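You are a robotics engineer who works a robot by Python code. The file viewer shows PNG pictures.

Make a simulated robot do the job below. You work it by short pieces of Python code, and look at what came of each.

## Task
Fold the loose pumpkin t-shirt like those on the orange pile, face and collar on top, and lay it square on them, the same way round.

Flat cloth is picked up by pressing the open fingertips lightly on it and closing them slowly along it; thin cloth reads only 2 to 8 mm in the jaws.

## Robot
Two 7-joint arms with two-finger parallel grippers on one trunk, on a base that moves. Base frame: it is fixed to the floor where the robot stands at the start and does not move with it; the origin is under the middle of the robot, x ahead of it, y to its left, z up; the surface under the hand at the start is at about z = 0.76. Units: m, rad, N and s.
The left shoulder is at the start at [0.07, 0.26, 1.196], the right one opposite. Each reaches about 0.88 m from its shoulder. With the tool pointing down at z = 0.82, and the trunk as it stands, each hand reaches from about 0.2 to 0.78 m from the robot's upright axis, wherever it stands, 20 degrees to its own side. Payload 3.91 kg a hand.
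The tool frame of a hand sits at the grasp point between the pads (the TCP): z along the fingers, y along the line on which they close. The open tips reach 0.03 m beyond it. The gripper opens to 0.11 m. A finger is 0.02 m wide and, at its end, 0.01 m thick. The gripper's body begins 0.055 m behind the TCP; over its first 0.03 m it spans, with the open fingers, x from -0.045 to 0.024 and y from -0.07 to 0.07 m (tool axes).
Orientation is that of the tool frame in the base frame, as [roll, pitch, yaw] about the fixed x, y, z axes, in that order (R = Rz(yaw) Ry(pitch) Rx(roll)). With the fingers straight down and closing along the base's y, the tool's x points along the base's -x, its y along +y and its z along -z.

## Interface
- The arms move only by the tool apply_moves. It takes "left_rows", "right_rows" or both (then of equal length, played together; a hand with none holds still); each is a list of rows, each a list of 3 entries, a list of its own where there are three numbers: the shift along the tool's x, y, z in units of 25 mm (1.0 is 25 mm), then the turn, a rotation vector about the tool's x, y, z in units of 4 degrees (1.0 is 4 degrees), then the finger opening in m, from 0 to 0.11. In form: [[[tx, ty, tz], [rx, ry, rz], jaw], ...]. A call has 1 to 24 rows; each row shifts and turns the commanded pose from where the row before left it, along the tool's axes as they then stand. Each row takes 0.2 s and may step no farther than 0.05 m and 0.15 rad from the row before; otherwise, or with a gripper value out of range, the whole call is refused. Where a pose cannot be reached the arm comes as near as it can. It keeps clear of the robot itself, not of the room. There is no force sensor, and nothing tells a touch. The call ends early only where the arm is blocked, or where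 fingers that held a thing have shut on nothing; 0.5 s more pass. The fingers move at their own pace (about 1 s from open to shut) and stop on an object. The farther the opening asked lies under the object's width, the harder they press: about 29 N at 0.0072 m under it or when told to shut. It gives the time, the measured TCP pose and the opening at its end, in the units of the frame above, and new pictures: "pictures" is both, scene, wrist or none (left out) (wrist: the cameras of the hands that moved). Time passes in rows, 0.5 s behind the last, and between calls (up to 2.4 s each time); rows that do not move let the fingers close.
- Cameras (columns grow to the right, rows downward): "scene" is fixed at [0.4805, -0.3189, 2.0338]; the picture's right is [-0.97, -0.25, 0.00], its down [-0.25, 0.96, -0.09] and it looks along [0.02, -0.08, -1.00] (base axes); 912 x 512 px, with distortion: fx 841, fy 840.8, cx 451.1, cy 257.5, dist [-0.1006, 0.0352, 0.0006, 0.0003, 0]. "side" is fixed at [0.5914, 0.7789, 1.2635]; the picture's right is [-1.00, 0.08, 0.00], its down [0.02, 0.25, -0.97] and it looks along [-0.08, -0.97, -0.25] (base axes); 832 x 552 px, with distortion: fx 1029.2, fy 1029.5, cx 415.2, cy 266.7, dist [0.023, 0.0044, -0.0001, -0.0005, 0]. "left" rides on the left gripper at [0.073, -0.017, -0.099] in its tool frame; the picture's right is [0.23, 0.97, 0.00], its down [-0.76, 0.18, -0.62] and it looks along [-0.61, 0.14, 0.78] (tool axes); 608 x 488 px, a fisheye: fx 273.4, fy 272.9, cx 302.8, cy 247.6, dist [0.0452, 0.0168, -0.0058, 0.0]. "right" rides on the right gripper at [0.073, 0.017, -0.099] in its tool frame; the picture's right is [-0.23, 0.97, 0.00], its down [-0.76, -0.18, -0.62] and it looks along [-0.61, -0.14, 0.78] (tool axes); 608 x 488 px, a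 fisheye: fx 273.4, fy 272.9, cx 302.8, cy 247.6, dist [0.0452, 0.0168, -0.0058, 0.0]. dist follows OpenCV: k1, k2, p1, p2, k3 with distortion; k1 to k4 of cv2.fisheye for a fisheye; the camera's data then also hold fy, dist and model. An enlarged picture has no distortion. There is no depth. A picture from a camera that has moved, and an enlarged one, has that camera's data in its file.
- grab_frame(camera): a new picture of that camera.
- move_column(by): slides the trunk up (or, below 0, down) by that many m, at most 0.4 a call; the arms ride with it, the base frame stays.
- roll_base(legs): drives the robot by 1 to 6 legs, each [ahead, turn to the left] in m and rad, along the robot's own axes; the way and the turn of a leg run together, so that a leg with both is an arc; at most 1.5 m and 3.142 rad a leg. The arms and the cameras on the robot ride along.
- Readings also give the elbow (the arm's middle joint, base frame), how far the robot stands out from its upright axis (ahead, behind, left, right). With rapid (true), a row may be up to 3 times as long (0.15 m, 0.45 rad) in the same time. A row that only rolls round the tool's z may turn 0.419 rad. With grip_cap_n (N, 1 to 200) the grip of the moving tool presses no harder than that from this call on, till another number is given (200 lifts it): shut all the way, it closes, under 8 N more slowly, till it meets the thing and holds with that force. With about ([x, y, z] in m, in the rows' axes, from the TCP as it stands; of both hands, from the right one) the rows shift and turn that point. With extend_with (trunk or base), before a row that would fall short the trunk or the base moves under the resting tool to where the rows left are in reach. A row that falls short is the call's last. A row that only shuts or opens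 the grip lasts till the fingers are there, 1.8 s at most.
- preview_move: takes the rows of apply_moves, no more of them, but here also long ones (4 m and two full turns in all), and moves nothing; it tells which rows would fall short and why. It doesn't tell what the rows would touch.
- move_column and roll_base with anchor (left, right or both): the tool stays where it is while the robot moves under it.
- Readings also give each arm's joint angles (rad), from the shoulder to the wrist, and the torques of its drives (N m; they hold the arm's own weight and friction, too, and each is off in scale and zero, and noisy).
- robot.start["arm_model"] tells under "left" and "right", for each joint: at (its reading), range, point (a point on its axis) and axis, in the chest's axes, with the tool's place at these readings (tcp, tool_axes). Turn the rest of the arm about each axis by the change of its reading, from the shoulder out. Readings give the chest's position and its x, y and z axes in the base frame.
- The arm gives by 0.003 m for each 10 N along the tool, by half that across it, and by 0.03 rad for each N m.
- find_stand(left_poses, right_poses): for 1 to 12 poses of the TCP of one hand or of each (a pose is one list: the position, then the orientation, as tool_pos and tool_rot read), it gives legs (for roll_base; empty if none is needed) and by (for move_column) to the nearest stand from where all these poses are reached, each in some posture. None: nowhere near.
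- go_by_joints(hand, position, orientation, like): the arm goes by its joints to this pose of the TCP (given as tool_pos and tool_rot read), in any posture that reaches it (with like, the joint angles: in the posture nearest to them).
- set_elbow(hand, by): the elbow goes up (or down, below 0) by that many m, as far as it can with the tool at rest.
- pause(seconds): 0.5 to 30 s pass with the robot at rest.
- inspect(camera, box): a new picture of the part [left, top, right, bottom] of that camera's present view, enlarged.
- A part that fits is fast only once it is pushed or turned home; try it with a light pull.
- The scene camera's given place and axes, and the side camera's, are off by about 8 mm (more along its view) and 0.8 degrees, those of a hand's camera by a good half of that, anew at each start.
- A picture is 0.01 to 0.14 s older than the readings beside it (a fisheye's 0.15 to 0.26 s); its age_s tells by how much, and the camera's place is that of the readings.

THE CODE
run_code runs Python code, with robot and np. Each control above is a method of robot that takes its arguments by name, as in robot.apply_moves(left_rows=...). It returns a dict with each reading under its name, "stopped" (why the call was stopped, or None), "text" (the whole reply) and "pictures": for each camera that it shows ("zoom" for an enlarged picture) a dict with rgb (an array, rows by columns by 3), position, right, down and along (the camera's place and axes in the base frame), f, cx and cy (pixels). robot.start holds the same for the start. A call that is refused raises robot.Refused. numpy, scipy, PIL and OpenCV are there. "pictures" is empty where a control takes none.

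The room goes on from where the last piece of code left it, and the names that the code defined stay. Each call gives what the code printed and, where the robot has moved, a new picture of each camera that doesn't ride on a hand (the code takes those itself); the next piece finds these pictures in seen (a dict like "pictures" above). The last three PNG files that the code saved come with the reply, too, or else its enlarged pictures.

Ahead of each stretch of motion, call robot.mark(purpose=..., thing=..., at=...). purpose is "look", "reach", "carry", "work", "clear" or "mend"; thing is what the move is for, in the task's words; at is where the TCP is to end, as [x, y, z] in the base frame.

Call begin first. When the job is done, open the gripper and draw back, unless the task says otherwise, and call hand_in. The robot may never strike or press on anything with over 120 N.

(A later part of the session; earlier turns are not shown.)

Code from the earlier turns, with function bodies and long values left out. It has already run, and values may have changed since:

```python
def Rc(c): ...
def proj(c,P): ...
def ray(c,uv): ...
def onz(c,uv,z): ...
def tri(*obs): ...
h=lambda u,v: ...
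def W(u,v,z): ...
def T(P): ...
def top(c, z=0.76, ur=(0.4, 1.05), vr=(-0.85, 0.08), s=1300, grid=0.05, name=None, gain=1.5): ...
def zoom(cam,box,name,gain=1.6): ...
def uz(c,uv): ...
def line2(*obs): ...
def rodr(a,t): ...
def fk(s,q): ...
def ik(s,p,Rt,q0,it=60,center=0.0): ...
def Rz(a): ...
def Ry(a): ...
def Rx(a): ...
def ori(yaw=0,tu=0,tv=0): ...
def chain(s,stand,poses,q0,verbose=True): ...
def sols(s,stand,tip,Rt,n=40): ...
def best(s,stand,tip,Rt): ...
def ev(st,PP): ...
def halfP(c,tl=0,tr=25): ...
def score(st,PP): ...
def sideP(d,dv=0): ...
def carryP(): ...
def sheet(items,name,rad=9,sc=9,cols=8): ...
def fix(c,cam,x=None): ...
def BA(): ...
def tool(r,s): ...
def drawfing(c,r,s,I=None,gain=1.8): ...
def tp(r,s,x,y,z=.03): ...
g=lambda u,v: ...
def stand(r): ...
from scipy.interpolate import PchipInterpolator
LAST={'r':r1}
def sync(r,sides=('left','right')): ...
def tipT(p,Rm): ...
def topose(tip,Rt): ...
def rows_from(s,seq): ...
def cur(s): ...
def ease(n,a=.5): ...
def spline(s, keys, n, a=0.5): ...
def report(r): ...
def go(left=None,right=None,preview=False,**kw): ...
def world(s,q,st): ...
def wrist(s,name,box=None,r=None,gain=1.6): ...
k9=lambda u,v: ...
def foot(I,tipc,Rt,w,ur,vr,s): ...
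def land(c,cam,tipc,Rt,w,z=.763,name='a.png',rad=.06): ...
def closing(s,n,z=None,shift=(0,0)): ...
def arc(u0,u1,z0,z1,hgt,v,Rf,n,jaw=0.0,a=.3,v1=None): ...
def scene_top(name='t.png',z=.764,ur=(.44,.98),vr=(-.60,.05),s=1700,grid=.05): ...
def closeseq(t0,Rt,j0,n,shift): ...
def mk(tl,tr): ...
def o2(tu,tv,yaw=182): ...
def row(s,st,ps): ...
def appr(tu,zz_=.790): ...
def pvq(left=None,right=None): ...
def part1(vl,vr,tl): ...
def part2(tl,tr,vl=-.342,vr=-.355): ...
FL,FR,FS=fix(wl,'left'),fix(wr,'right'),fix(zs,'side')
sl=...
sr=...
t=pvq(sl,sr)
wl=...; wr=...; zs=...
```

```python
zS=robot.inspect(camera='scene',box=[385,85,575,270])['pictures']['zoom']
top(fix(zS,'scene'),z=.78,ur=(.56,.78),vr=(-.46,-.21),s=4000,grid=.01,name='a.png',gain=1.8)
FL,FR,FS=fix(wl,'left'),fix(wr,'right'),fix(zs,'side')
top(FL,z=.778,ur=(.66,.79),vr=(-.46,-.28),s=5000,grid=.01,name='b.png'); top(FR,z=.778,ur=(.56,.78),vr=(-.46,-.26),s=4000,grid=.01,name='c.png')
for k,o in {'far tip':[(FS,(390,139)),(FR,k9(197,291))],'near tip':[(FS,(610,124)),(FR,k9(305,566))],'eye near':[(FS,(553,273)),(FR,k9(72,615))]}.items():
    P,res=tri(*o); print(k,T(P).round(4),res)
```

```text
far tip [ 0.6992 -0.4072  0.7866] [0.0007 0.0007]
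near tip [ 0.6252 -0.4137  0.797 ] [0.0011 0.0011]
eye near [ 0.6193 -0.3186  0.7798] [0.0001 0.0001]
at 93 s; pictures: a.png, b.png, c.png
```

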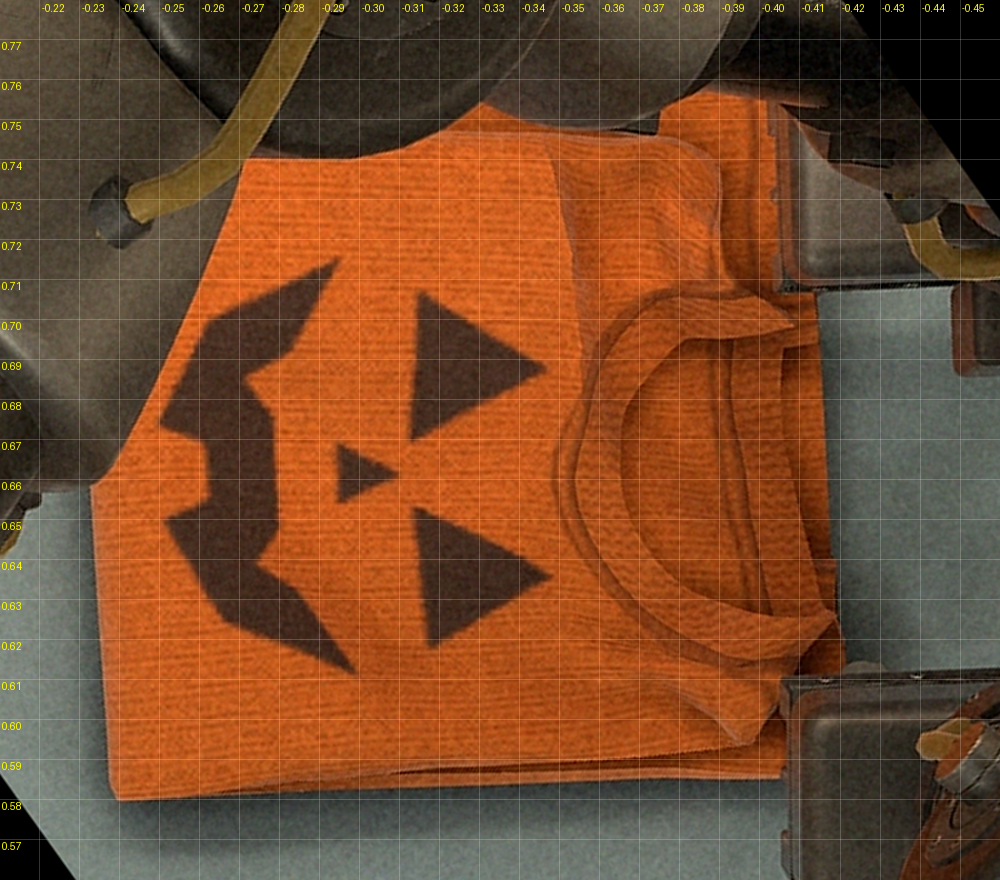

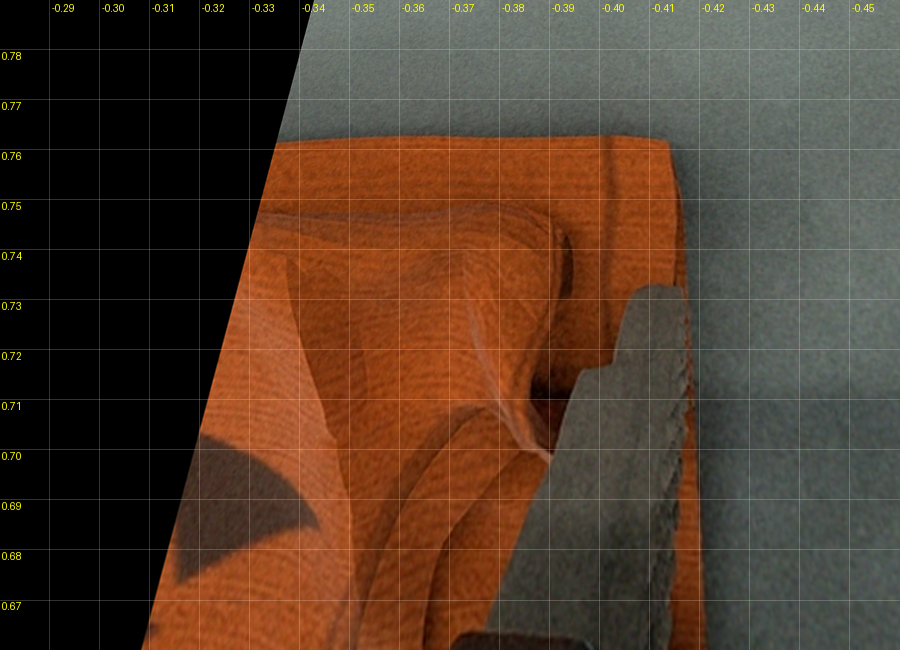

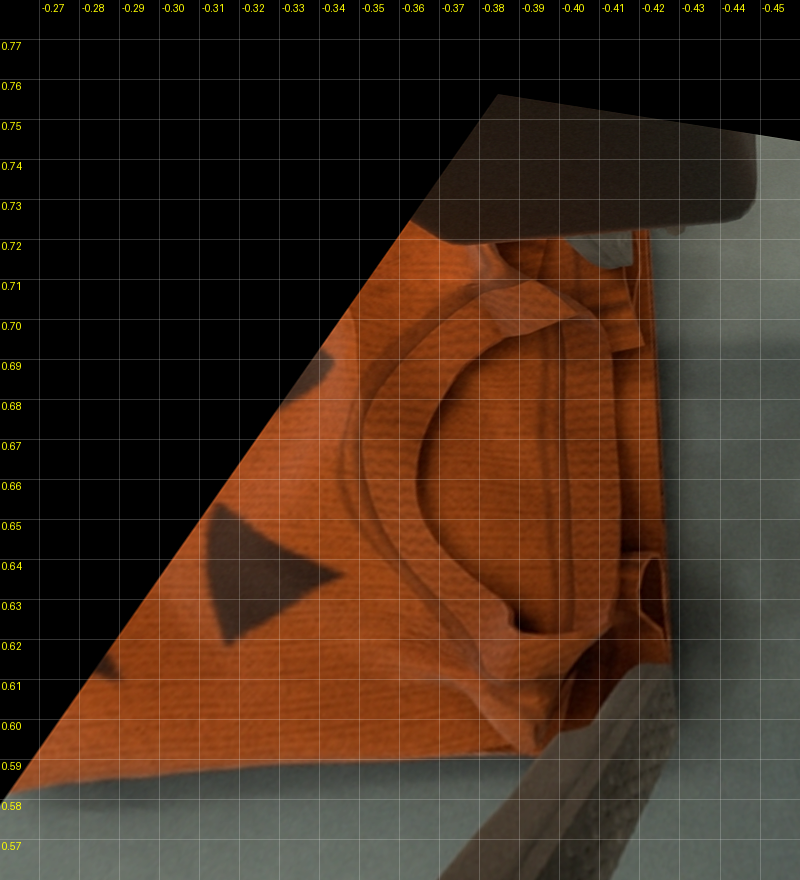

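```python
def o3(tu,tv,rot): return Rz(rot)@o2(tu,tv)
def layP(s):
    v=-.657+(.064 if s=='left' else -.064); tu=0 if s=='left' else 13
    return [((.575,v,.96),o3(tu,9,88)),((.62,v,.90),o3(tu,9,88)),((.72,v,.805),o3(tu,9,88)),((.72,v,.805),o3(tu,0,88)),((.79,v,.82),o3(tu,-5,88))]
for st in [(.29,-.315,-59,1.26),(.30,-.32,-45,1.26),(.30,-.32,-35,1.26),(.30,-.32,-25,1.26),(.30,-.36,-35,1.26),(.30,-.36,-25,1.26),(.28,-.32,-32,1.26),(.27,-.40,-25,1.26),(.33,-.36,-30,1.26)]:
    print(st,'L',row('left',st,layP('left')),' R',row('right',st,layP('right')))
```

```text
(0.29, -0.315, -59, 1.26) L  0.15/7  0.32/5  0.33/5  0.28/5  0.25/5  R  0.15/2 -0.12/2 -1.02/3 -0.69/3 -1.03/3
(0.3, -0.32, -45, 1.26) L  0.32/7  0.32/5  0.32/5  0.27/5  0.26/5  R  0.40/5  0.40/3  0.00/2  0.18/2  0.00/2
(0.3, -0.32, -35, 1.26) L  0.29/2  0.31/5  0.30/5  0.26/5  0.25/5  R  0.35/5  0.39/5  0.20/3  0.36/7  0.29/3
(0.3, -0.32, -25, 1.26) L  0.10/2  0.14/2  0.16/2  0.15/2  0.16/2  R  0.29/5  0.34/5  0.39/3  0.41/7  0.38/7
(0.3, -0.36, -35, 1.26) L  0.34/5  0.32/5  0.31/5  0.27/5  0.26/5  R  0.36/5  0.39/5  0.29/3  0.43/7  0.34/2
(0.3, -0.36, -25, 1.26) L  0.19/2  0.24/2  0.28/5  0.25/5  0.24/5  R  0.31/5  0.35/5  0.45/3  0.49/7  0.44/7
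(0.28, -0.32, -32, 1.26) L  0.26/2  0.30/5  0.29/5  0.25/5  0.24/5  R  0.34/5  0.39/5  0.18/3  0.36/7  0.27/3
(0.27, -0.4, -25, 1.26) L  0.31/2  0.32/5  0.30/5  0.27/5  0.26/5  R  0.35/5  0.37/5  0.44/3  0.51/5  0.48/7
(0.33, -0.36, -30, 1.26) L  0.22/2  0.29/2  0.30/5  0.26/5  0.25/5  R  0.33/5  0.36/5  0.45/3  0.49/7  0.44/7
at 93 s; pictures: none, as the robot has not moved
```

```python
RL=o2(0,5); RR=o2(13,5)
gl=np.array([.734,-.380,.803]); gr=np.array([.607,-.391,.806])
sl=spline('left',[(.4,np.array([.727,-.440,.810]),o2(0,-2),.053),(.8,np.array([.733,-.388,.812]),RL,.05),(1,gl,RL,.05)],9,.2)
sr=spline('right',[(.4,np.array([.607,-.446,.812]),o2(13,-2),.045),(.8,np.array([.607,-.398,.815]),RR,.05),(1,gr,RR,.05)],9,.2)
t=pvq(sl+[(gl-[0,0,.039],RL,.05)],sr+[(gr-[0,0,.04],RR,.05)]); print(t)
if 'every row' in t:
    robot.mark(purpose='reach',thing='open end of the folded t-shirt',at=topose(gl-[0,0,.036],RL)[0].round(3).tolist())
    r=go(sl,sr)
    wl=wrist('left','x.png',box=[150,70,460,300]); wr=wrist('right','x.png',box=[150,70,460,300])
    land(wl,'left',gl,RL,.05,z=.775,rad=.06); land(wr,'right',gr,RR,.05,name='b.png',z=.775,rad=.06); zs=zoom('side',[300,310,490,435],'c.png')
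```

```text
every row is in reach
stopped: None t 95.2 stand [  0.202  -0.17  -39.046   1.26 ]
left tip [ 0.7334 -0.3801  0.8036] off mm [-0.6 -0.1  0.6] rot 0.004 jaw 0.0502 q [1.501, 0.208, -2.098, 1.335, -1.11, 0.079, 0.298] tq [23.62, 0.17, 6.48, -0.66, -0.07, 0.0, -0.09] elb [ 0.74 -0.2   1.22]
right tip [ 0.6067 -0.3912  0.8057] off mm [-0.3 -0.2 -0.3] rot 0.003 jaw 0.0499 q [1.422, -0.096, -2.0, 1.543, -0.939, -0.262, -0.674] tq [14.52, -1.43, 8.47, 0.65, 0.39, -0.14, -0.02] elb [ 0.42 -0.6   1.19]
at 95 s; pictures: scene, side, a.png, b.png, c.png
```

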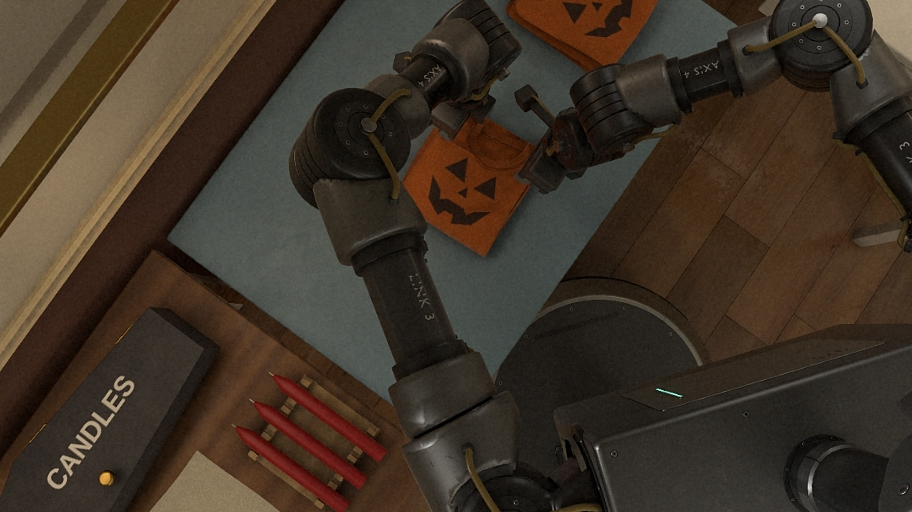

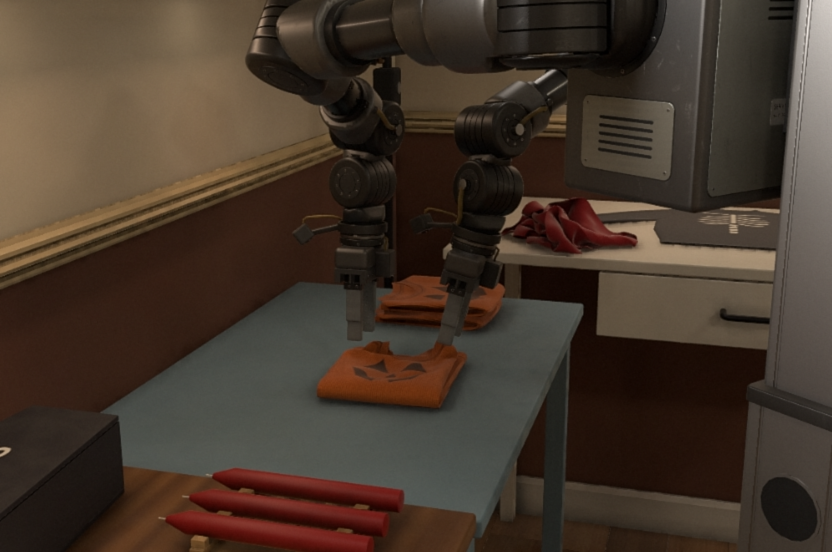

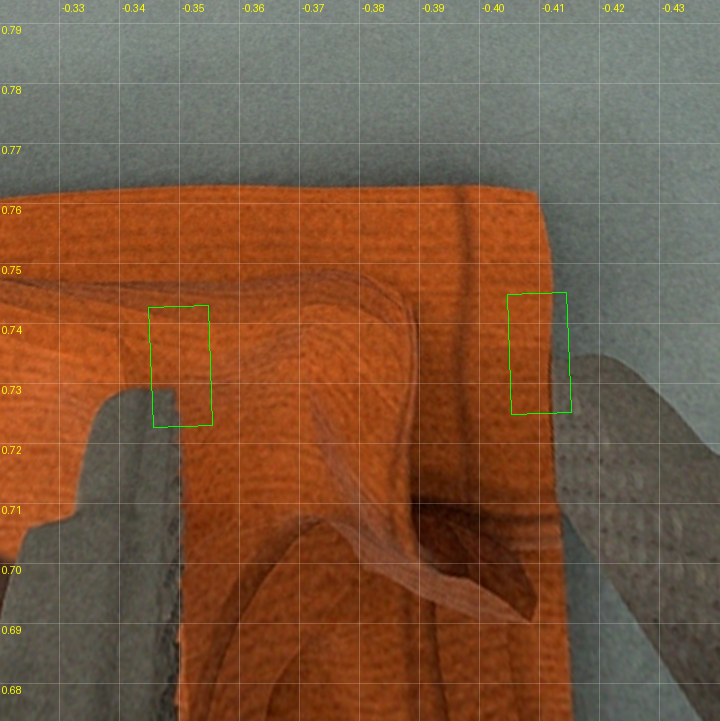

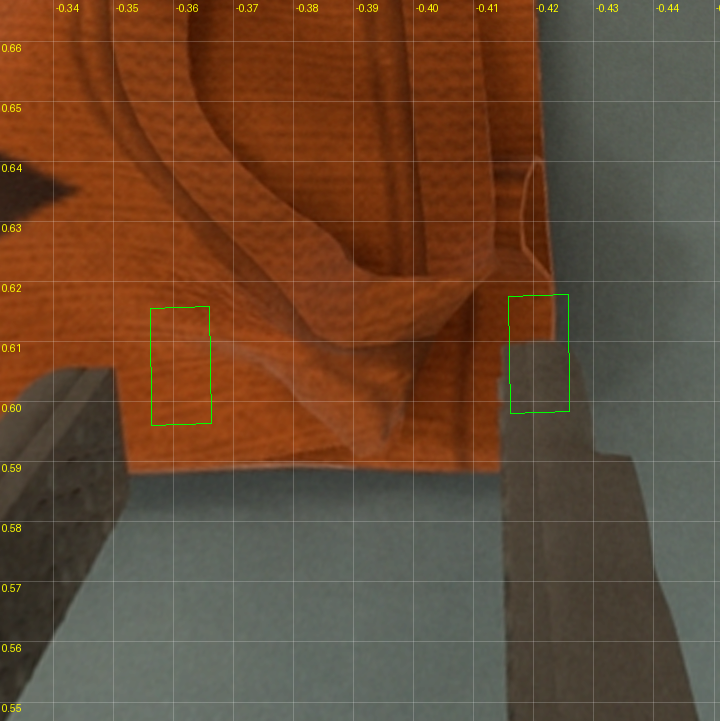

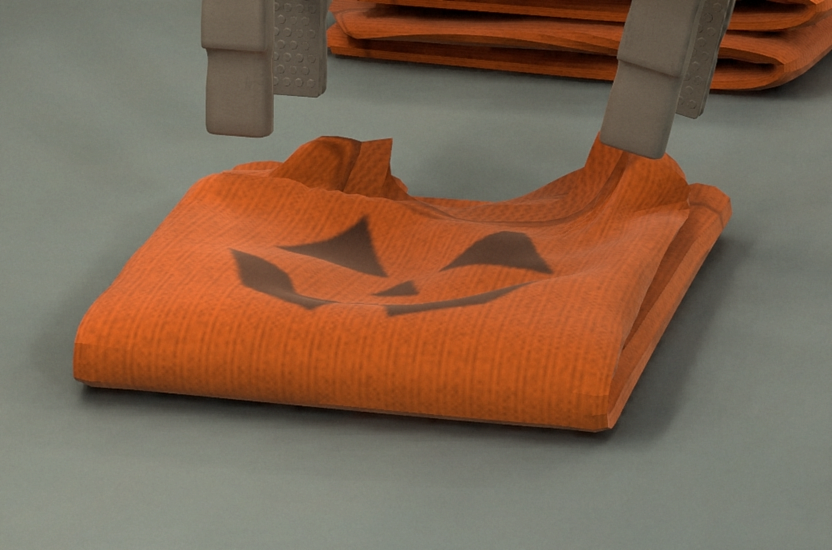

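```python
gl=np.array([.737,-.3775,.7640]); gr=np.array([.605,-.3885,.7660])
robot.mark(purpose='work',thing='pinch all layers of the folded t-shirt',at=topose(gl,RL)[0].round(3).tolist())
r=go(spline('left',[(1,gl,RL,.05)],7),spline('right',[(1,gr,RR,.05)],7))
wl=wrist('left','a.png'); wr=wrist('right','b.png'); zs=zoom('side',[300,310,490,435],'c.png')
```

```text
stopped: None t 97.0 stand [  0.201  -0.168 -39.046   1.261]
left tip [ 0.7363 -0.3778  0.7676] off mm [-0.7 -0.3  3.6] rot 0.006 jaw 0.0502 q [1.429, 0.188, -2.122, 1.241, -1.061, 0.063, 0.244] tq [20.7, 1.02, 5.26, -0.62, 0.06, -0.17, -0.12] elb [ 0.74 -0.21  1.19]
right tip [ 0.6048 -0.3879  0.7688] off mm [-0.2  0.6  2.8] rot 0.004 jaw 0.0499 q [1.347, -0.112, -2.042, 1.464, -0.883, -0.291, -0.737] tq [12.66, -1.93, 6.03, 1.3, 0.08, 0.25, 0.08] elb [ 0.42 -0.59  1.16]
at 97 s; pictures: scene, side, a.png, b.png, c.png
```

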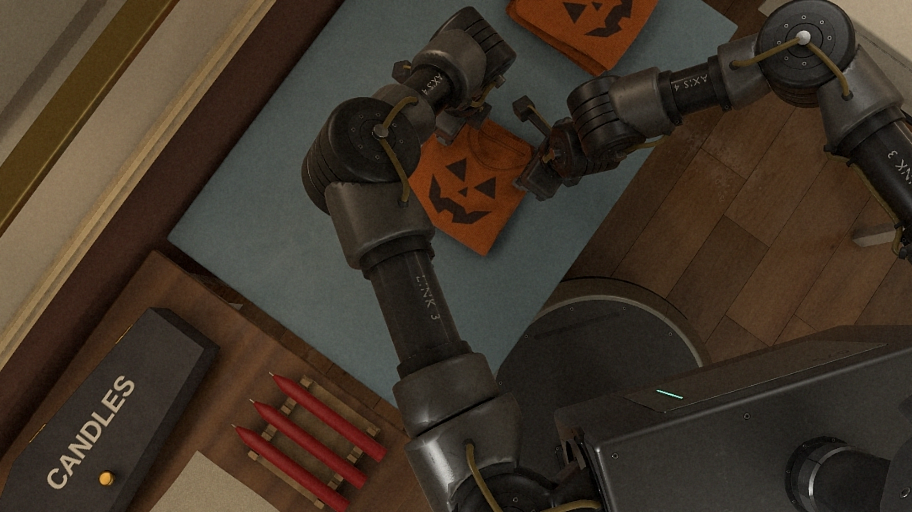

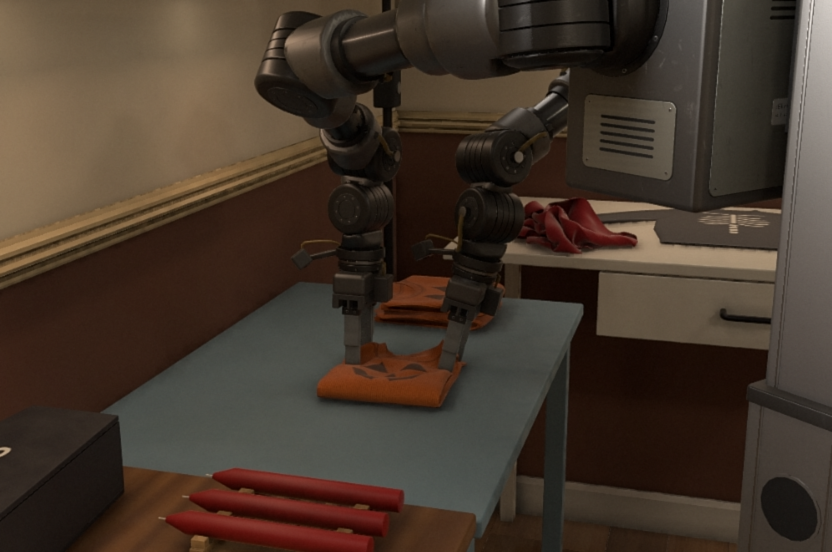

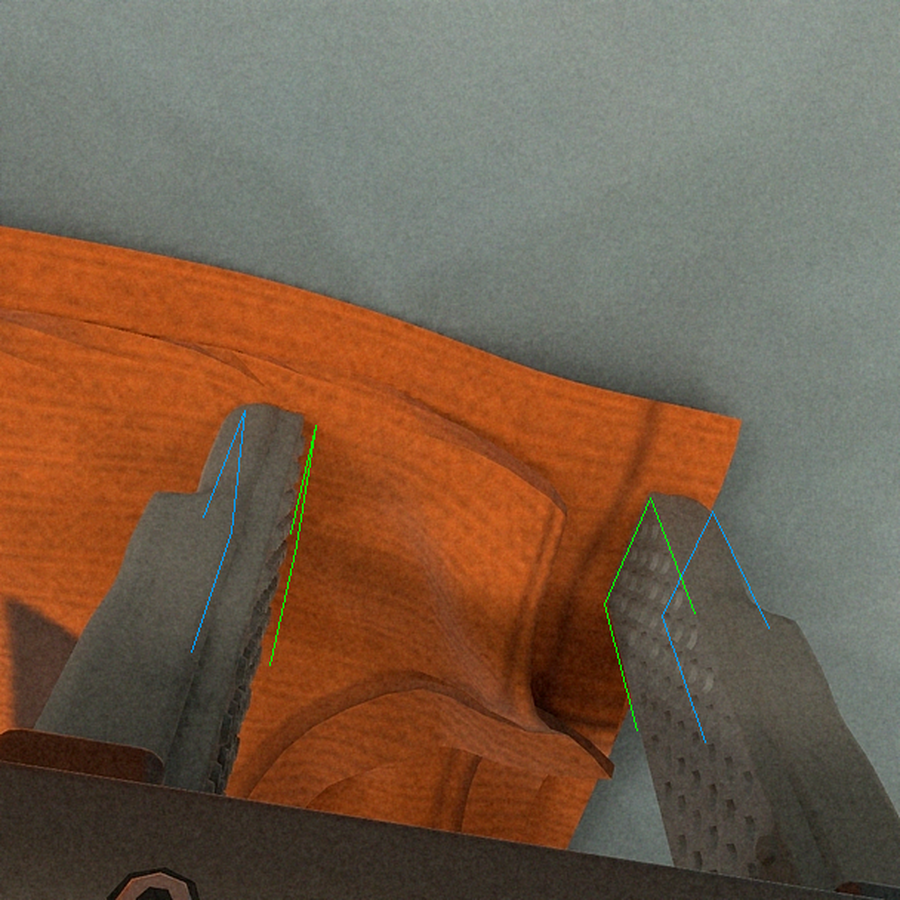

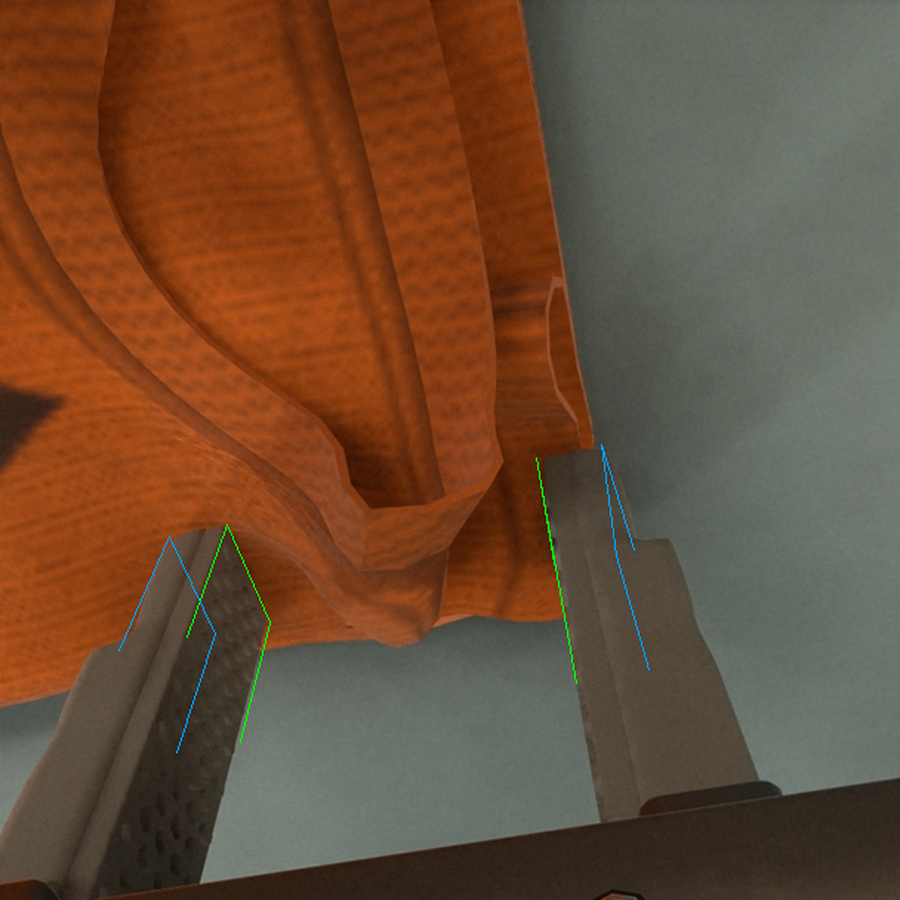

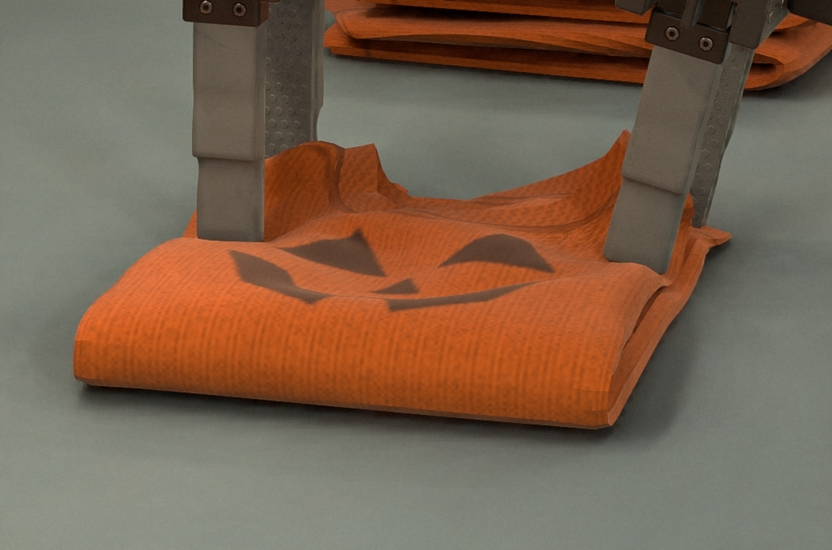

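```python
def cl(g_,tu):
    out=[]
    for k in range(1,13):
        j=.05*(1-k/12); tv=min(9,np.degrees(np.arctan(.0052/(j+.01))))
        out.append((g_,o2(tu,tv),j))
    return out+[out[-1]]
r=go(cl(gl+[0,0,.0004],0),cl(gr,13))
wl=wrist('left','a.png'); wr=wrist('right','b.png'); zs=zoom('side',[300,310,490,435],'c.png')
```

```text
stopped: None t 105.7 stand [  0.201  -0.168 -39.046   1.26 ]
left tip [ 0.7359 -0.3775  0.7684] off mm [-1.1  0.   4. ] rot 0.006 jaw 0.0107 q [1.426, 0.119, -2.149, 1.143, -1.127, 0.133, 0.22] tq [20.59, 0.08, 5.12, -0.91, 0.39, -0.15, -0.09] elb [ 0.72 -0.23  1.19]
right tip [ 0.6045 -0.3881  0.7687] off mm [-0.5  0.4  2.7] rot 0.005 jaw 0.0073 q [1.337, -0.066, -2.025, 1.463, -0.833, -0.237, -0.784] tq [13.01, -1.05, 5.8, 0.56, 0.01, -0.04, 0.01] elb [ 0.41 -0.6   1.16]
at 106 s; pictures: scene, side, a.png, b.png, c.png
```

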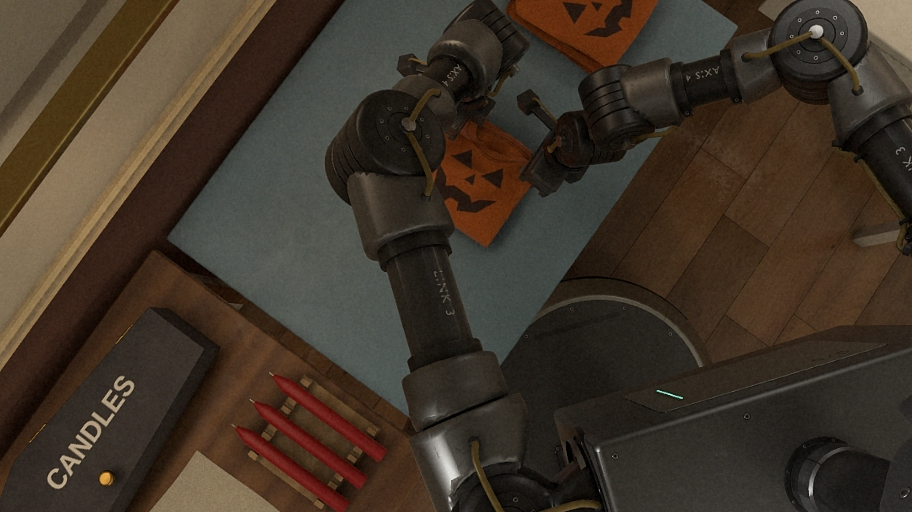

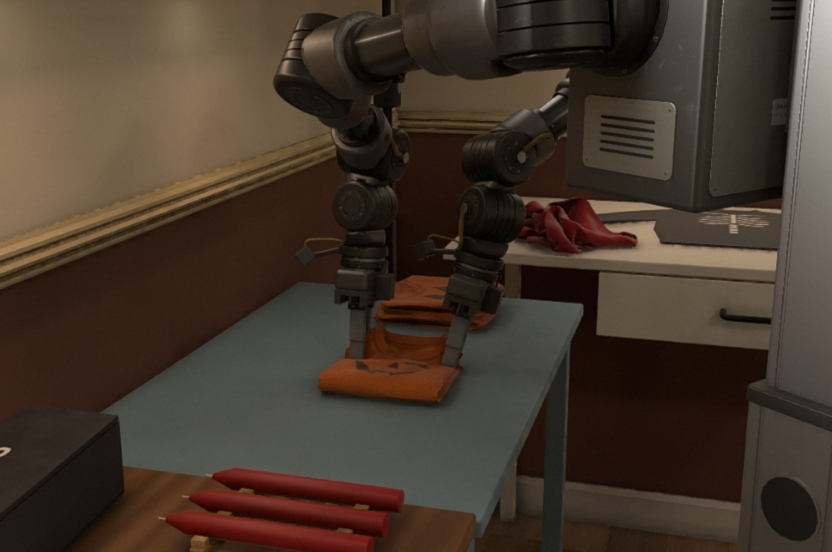

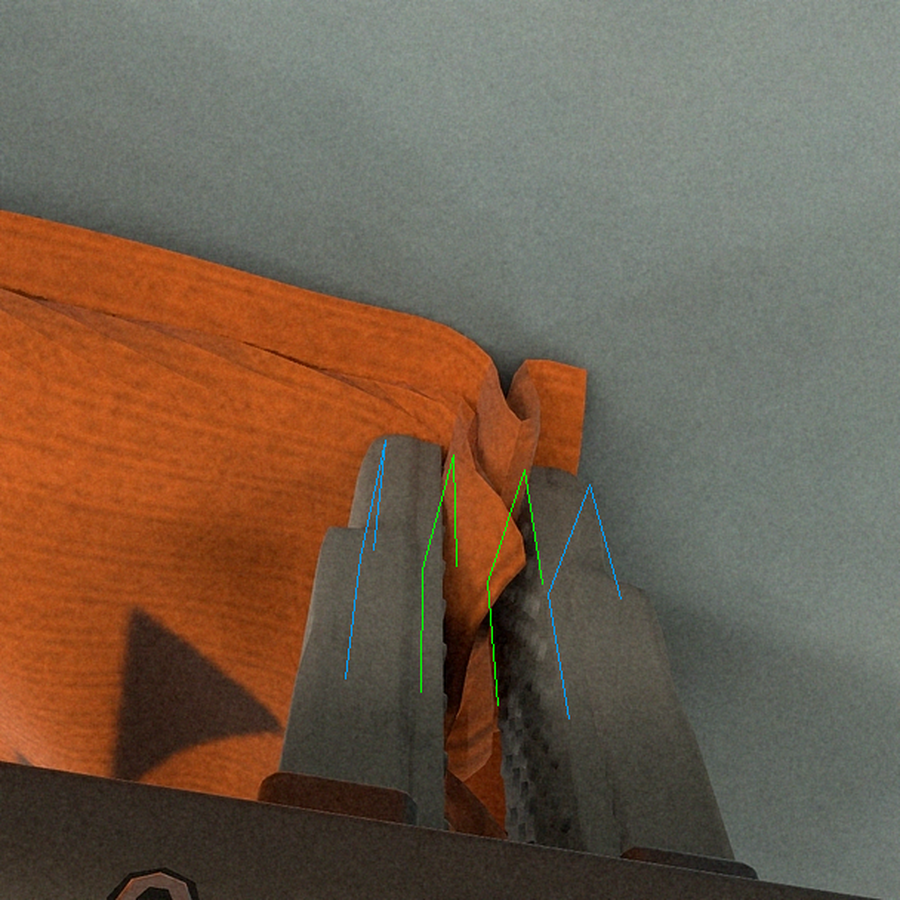

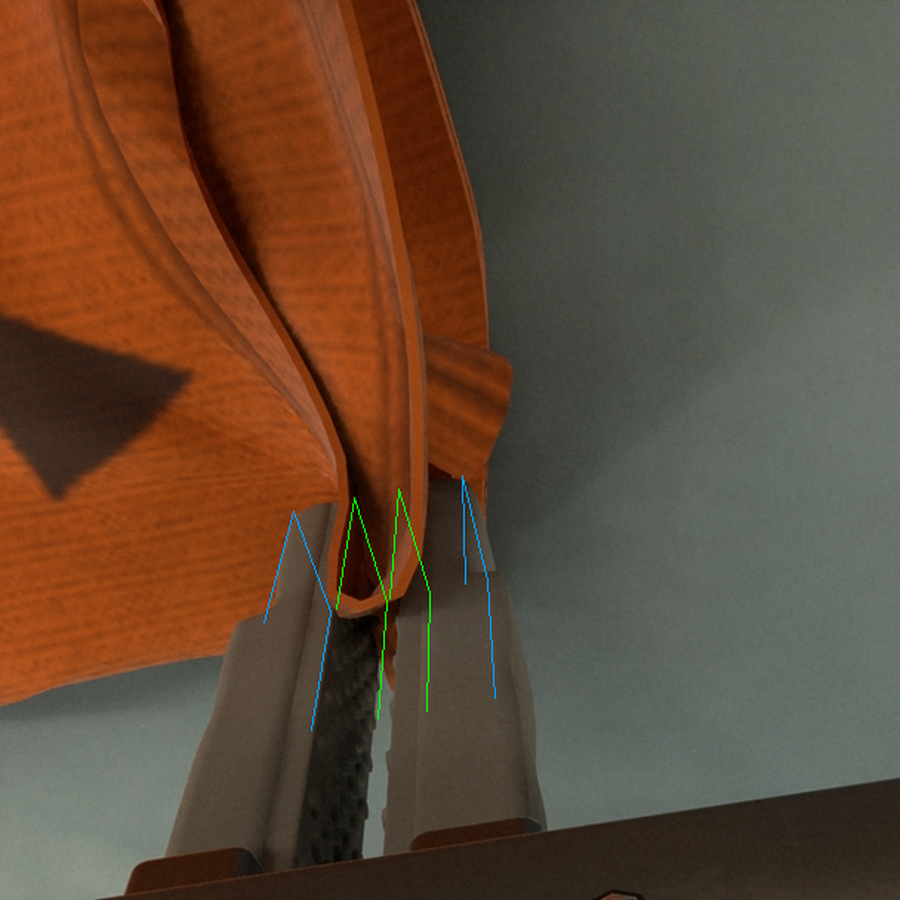

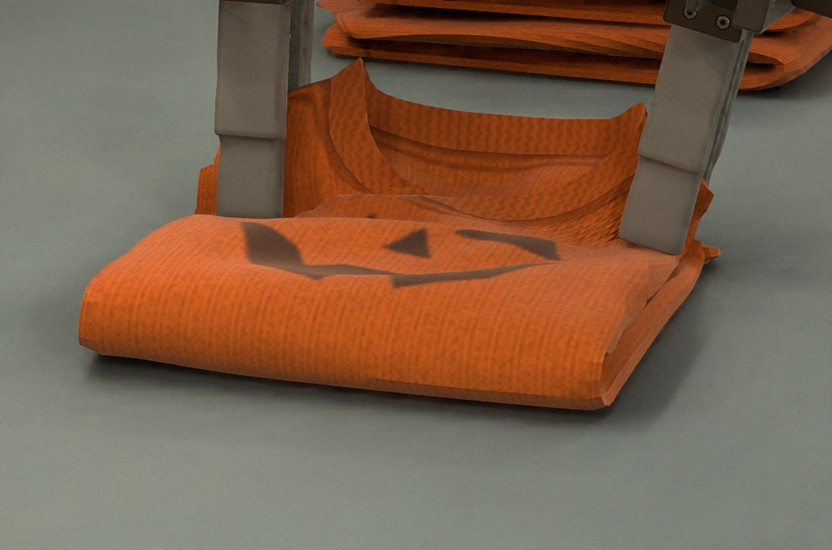

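```python
zS=robot.inspect(camera='scene',box=[385,85,575,270])['pictures']['zoom']
top(fix(zS,'scene'),z=.775,ur=(.56,.78),vr=(-.46,-.21),s=3000,grid=.01,name='d.png',gain=1.8)
print(T(onz(fix(seen['scene'],'scene'),(486.5,246.5),.772)),T(onz(fix(seen['scene'],'scene'),(455,229),.775)))
robot.mark(purpose='carry',thing='folded t-shirt to the orange pile',at=topose([.72,-.593,.81],o3(0,9,88))[0].round(3).tolist())
sl=spline('left',[(1,np.array([.736,-.372,.83]),o2(0,9),0)],7,.5); sr=spline('right',[(1,np.array([.605,-.383,.831]),o2(13,9),0)],7,.5)
t=pvq(sl,sr); print(t)
if 'every row' in t:
    r=go(sl,sr)
    wl=wrist('left','a.png'); wr=wrist('right','b.png',box=[150,40,460,300]); zs=zoom('side',[300,280,500,430],'c.png')
```

```text
[ 0.58655141 -0.25405396  0.772     ] [ 0.64034312 -0.24776343  0.775     ]
every row is in reach
stopped: None t 107.6 stand [  0.203  -0.169 -39.046   1.261]
left tip [ 0.7357 -0.3721  0.8304] off mm [-0.3 -0.1  0.4] rot 0.003 jaw 0.0099 q [1.538, 0.19, -2.08, 1.325, -1.215, 0.134, 0.29] tq [24.43, 0.25, 6.34, -1.5, -0.38, -0.04, -0.14] elb [ 0.74 -0.21  1.23]
right tip [ 0.6045 -0.383   0.8313] off mm [-0.5  0.   0.3] rot 0.005 jaw 0.0068 q [1.456, -0.058, -1.958, 1.599, -0.93, -0.211, -0.651] tq [14.78, -0.44, 8.82, 0.74, 0.36, -0.01, -0.04] elb [ 0.42 -0.61  1.21]
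at 109 s; pictures: scene, side, a.png, b.png, c.png
```

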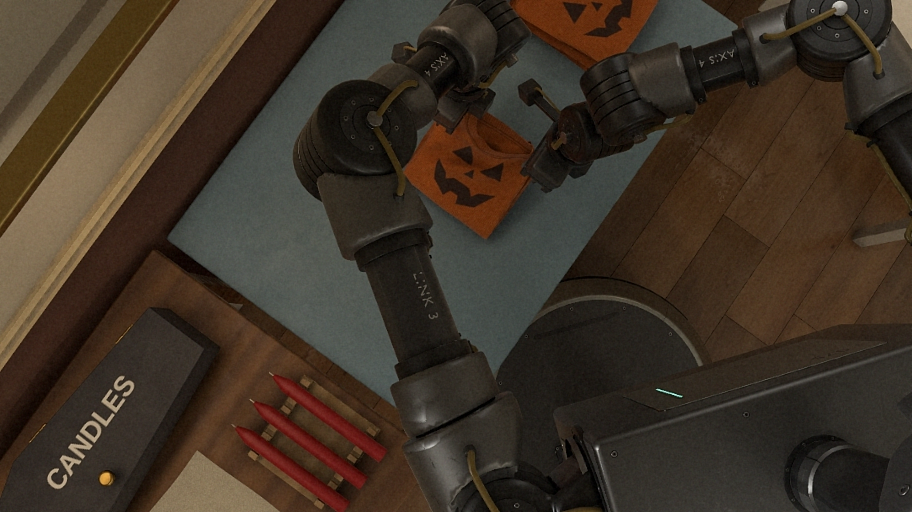

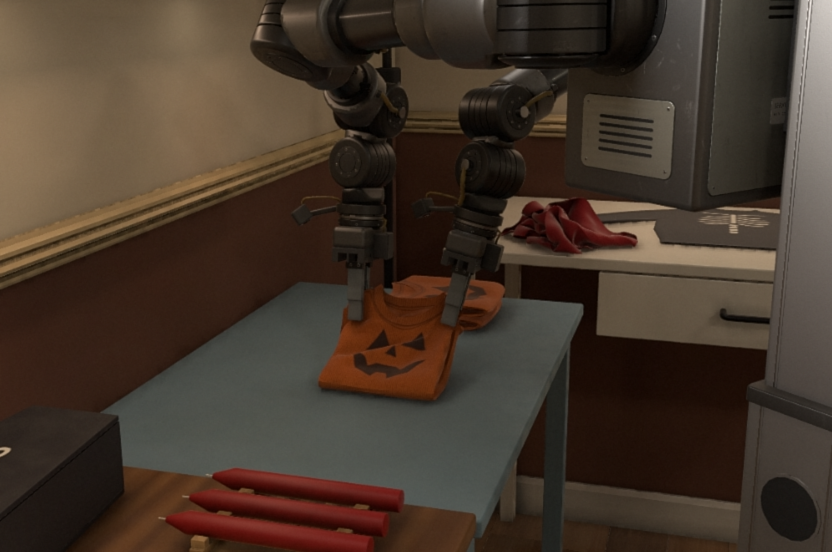

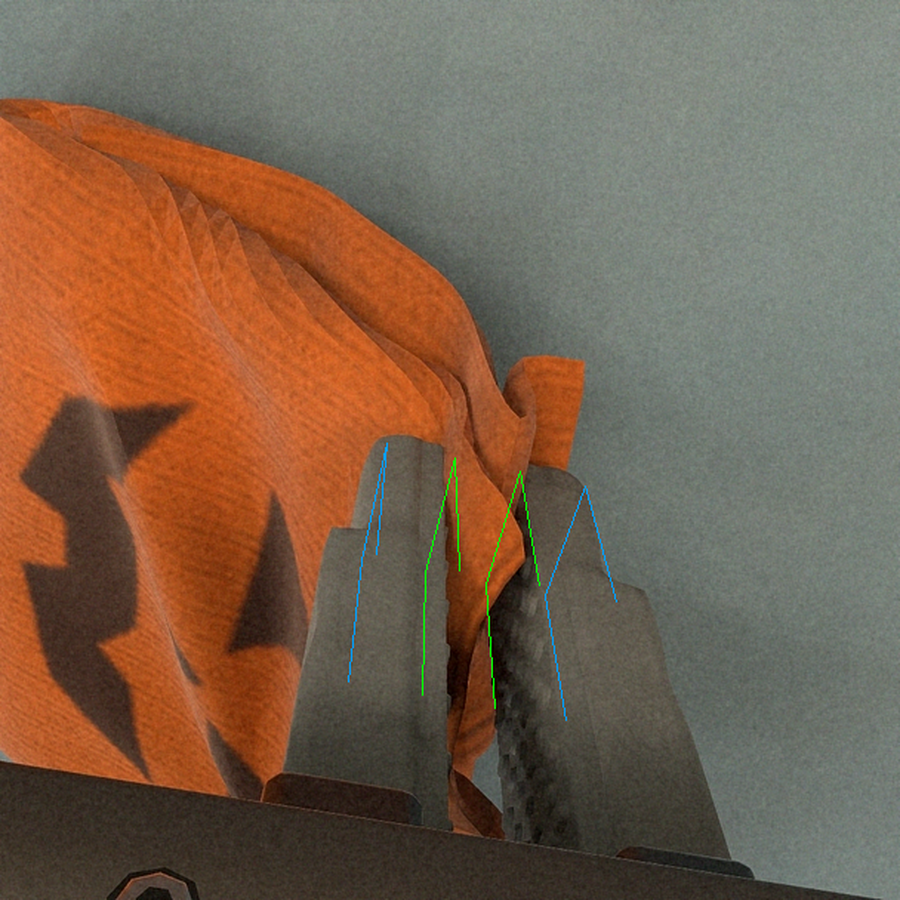

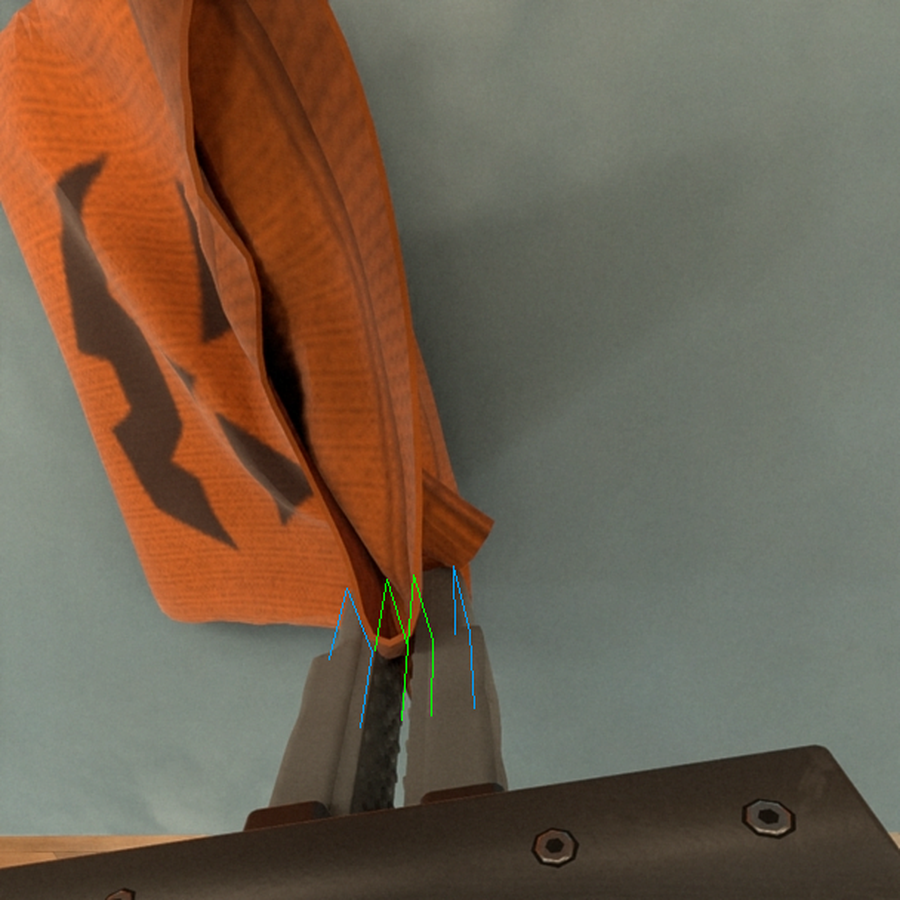

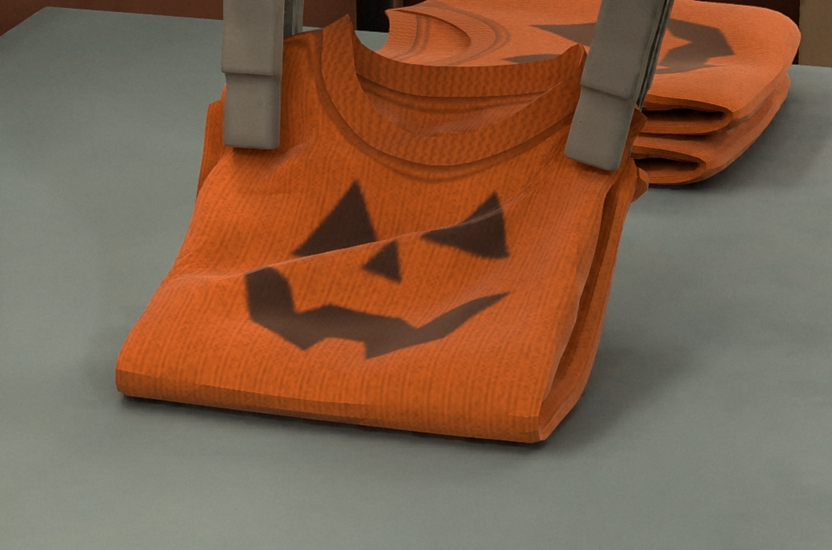

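```python
def pairinfo():
    (tl,Rl,_),(tr,Rr,_)=cur('left'),cur('right'); m=(tl+tr)/2; return m,tl-m,tr-m,Rl,Rr
def pair(keys,n,a=.4,jaw=0.0):
    # keys: (fraction, mid, turn in degrees from now)
    m0,ol,or_,Rl,Rr=pairinfo(); ts=[0]+[k[0] for k in keys]
    Pp=PchipInterpolator(ts,np.array([np.r_[m0,0]]+[np.r_[k[1],k[2]] for k in keys])); sl=[];sr=[]
    for t in ease(n,a):
        x=Pp(t); M=Rz(x[3]); sl.append((x[:3]+M@ol,M@Rl,jaw)); sr.append((x[:3]+M@or_,M@Rr,jaw))
    return sl,sr
print(pairinfo()[:3])
sl,sr=pair([(.28,(.660,-.368,.905),4),(.62,(.565,-.42,.945),46),(1,(.462,-.495,.952),86)],24,.25)
pv=go(sl,sr,preview=True)
st=stand(LAST['r'])
print('L',row('left',st,[x[:2] for x in sl[3::4]])); print('R',row('right',st,[x[:2] for x in sr[3::4]]))
def simbase(st,legs):
    u,v,hd=st[0],st[1],np.radians(st[2]); md=9
    for a_,t_ in legs:
        for i in range(50):
            hd+=t_/100; u+=a_/50*np.cos(hd); v+=a_/50*np.sin(hd); hd+=t_/100; md=min(md,np.hypot(u-.489,v+.037))
    return np.array([u,v,np.degrees(hd),st[3]]),md
legs=[[.01,-.31],[.09,0],[.10,.36]]; s2,md=simbase(st,legs); print(s2,md)
print('L',row('left',s2,layP('left')),' R',row('right',s2,layP('right')))
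print('after drive',Rz(s2[2]-st[2])@(np.array([.462,-.495,0])-[st[0],st[1],0])+[s2[0],s2[1],0])
```

```text
(array([ 0.6705, -0.3775,  0.8305]), array([ 0.0655,  0.0055, -0.0005]), array([-0.0655, -0.0055,  0.0005]))
left_rows 24 max step 0.021 0.127
right_rows 24 max step 0.021 0.127
every row is in reach
L  0.24/5  0.25/5  0.29/5  0.33/5  0.35/5  0.33/5
R  0.36/2  0.38/2  0.42/5  0.40/5  0.38/5  0.36/5
[  0.32702086  -0.32408184 -36.18118795   1.2612    ] 0.31052014774646286
L  0.27/2  0.31/5  0.30/5  0.26/5  0.25/5  R  0.34/5  0.38/5  0.29/3  0.38/7  0.36/7
after drive [ 0.60237349 -0.63647699  0.        ]
at 109 s; pictures: scene, side
```

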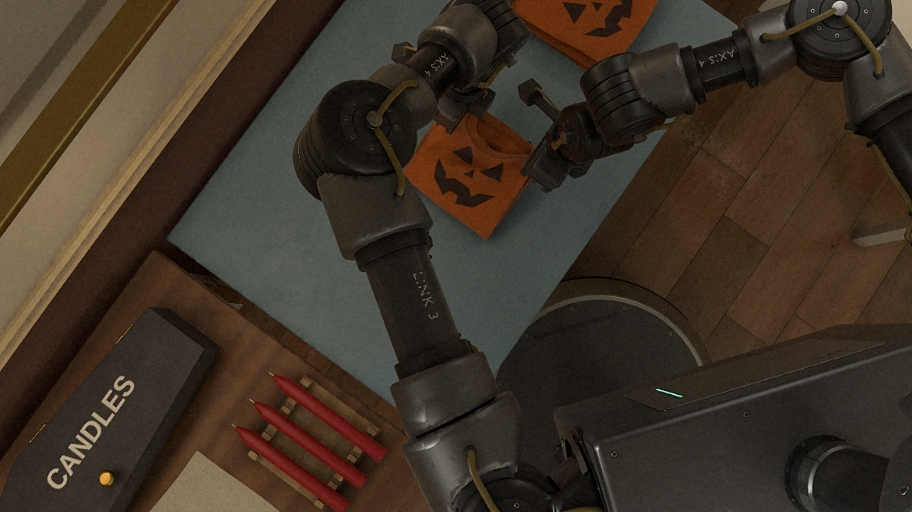

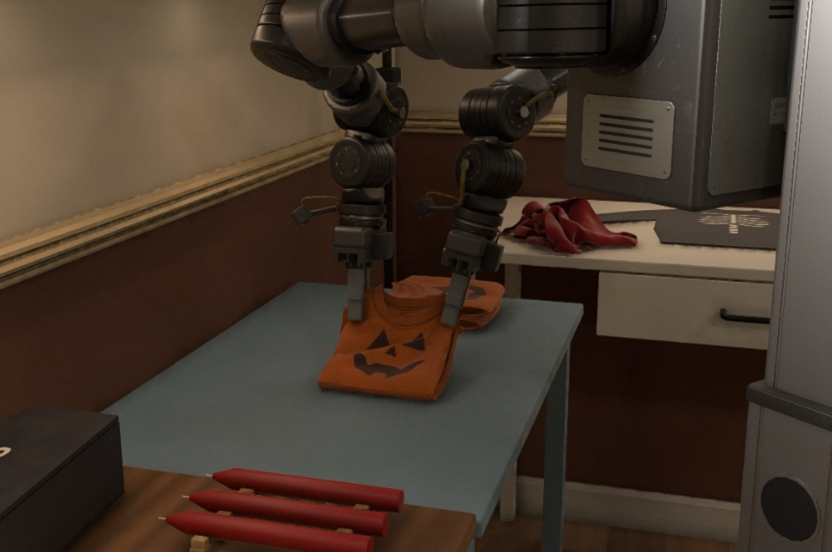

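```python
sl,sr=pair([(.28,(.660,-.368,.905),4),(.62,(.562,-.425,.945),46),(1,(.455,-.512,.952),85.5)],24,.25)
t=pvq(sl,sr); print(t)
if 'every row' in t:
    r=go(sl,sr)
    wl=wrist('left','a.png',box=[150,40,460,300]); wr=wrist('right','b.png',box=[150,40,460,300]); zs=zoom('side',[470,190,680,380],'c.png')
```

```text
every row is in reach
stopped: None t 114.1 stand [  0.203  -0.17  -39.046   1.262]
left tip [ 0.4541 -0.4471  0.9515] off mm [-0.6 -0.8 -0. ] rot 0.005 jaw 0.0096 q [1.665, -0.084, -1.751, 1.834, -1.23, 0.126, 2.557] tq [19.4, 1.97, 8.75, -0.33, 0.42, 0.0, 0.01] elb [ 0.67 -0.29  1.29]
right tip [ 0.4555 -0.5791  0.9521] off mm [ 0.1 -1.3 -0.4] rot 0.007 jaw 0.0065 q [1.854, 0.382, -2.135, 1.831, -1.016, 0.417, -2.328] tq [16.01, -0.42, 7.51, -1.36, 0.06, 0.3, -0.04] elb [ 0.3  -0.73  1.35]
at 115 s; pictures: scene, side, a.png, b.png, c.png
```

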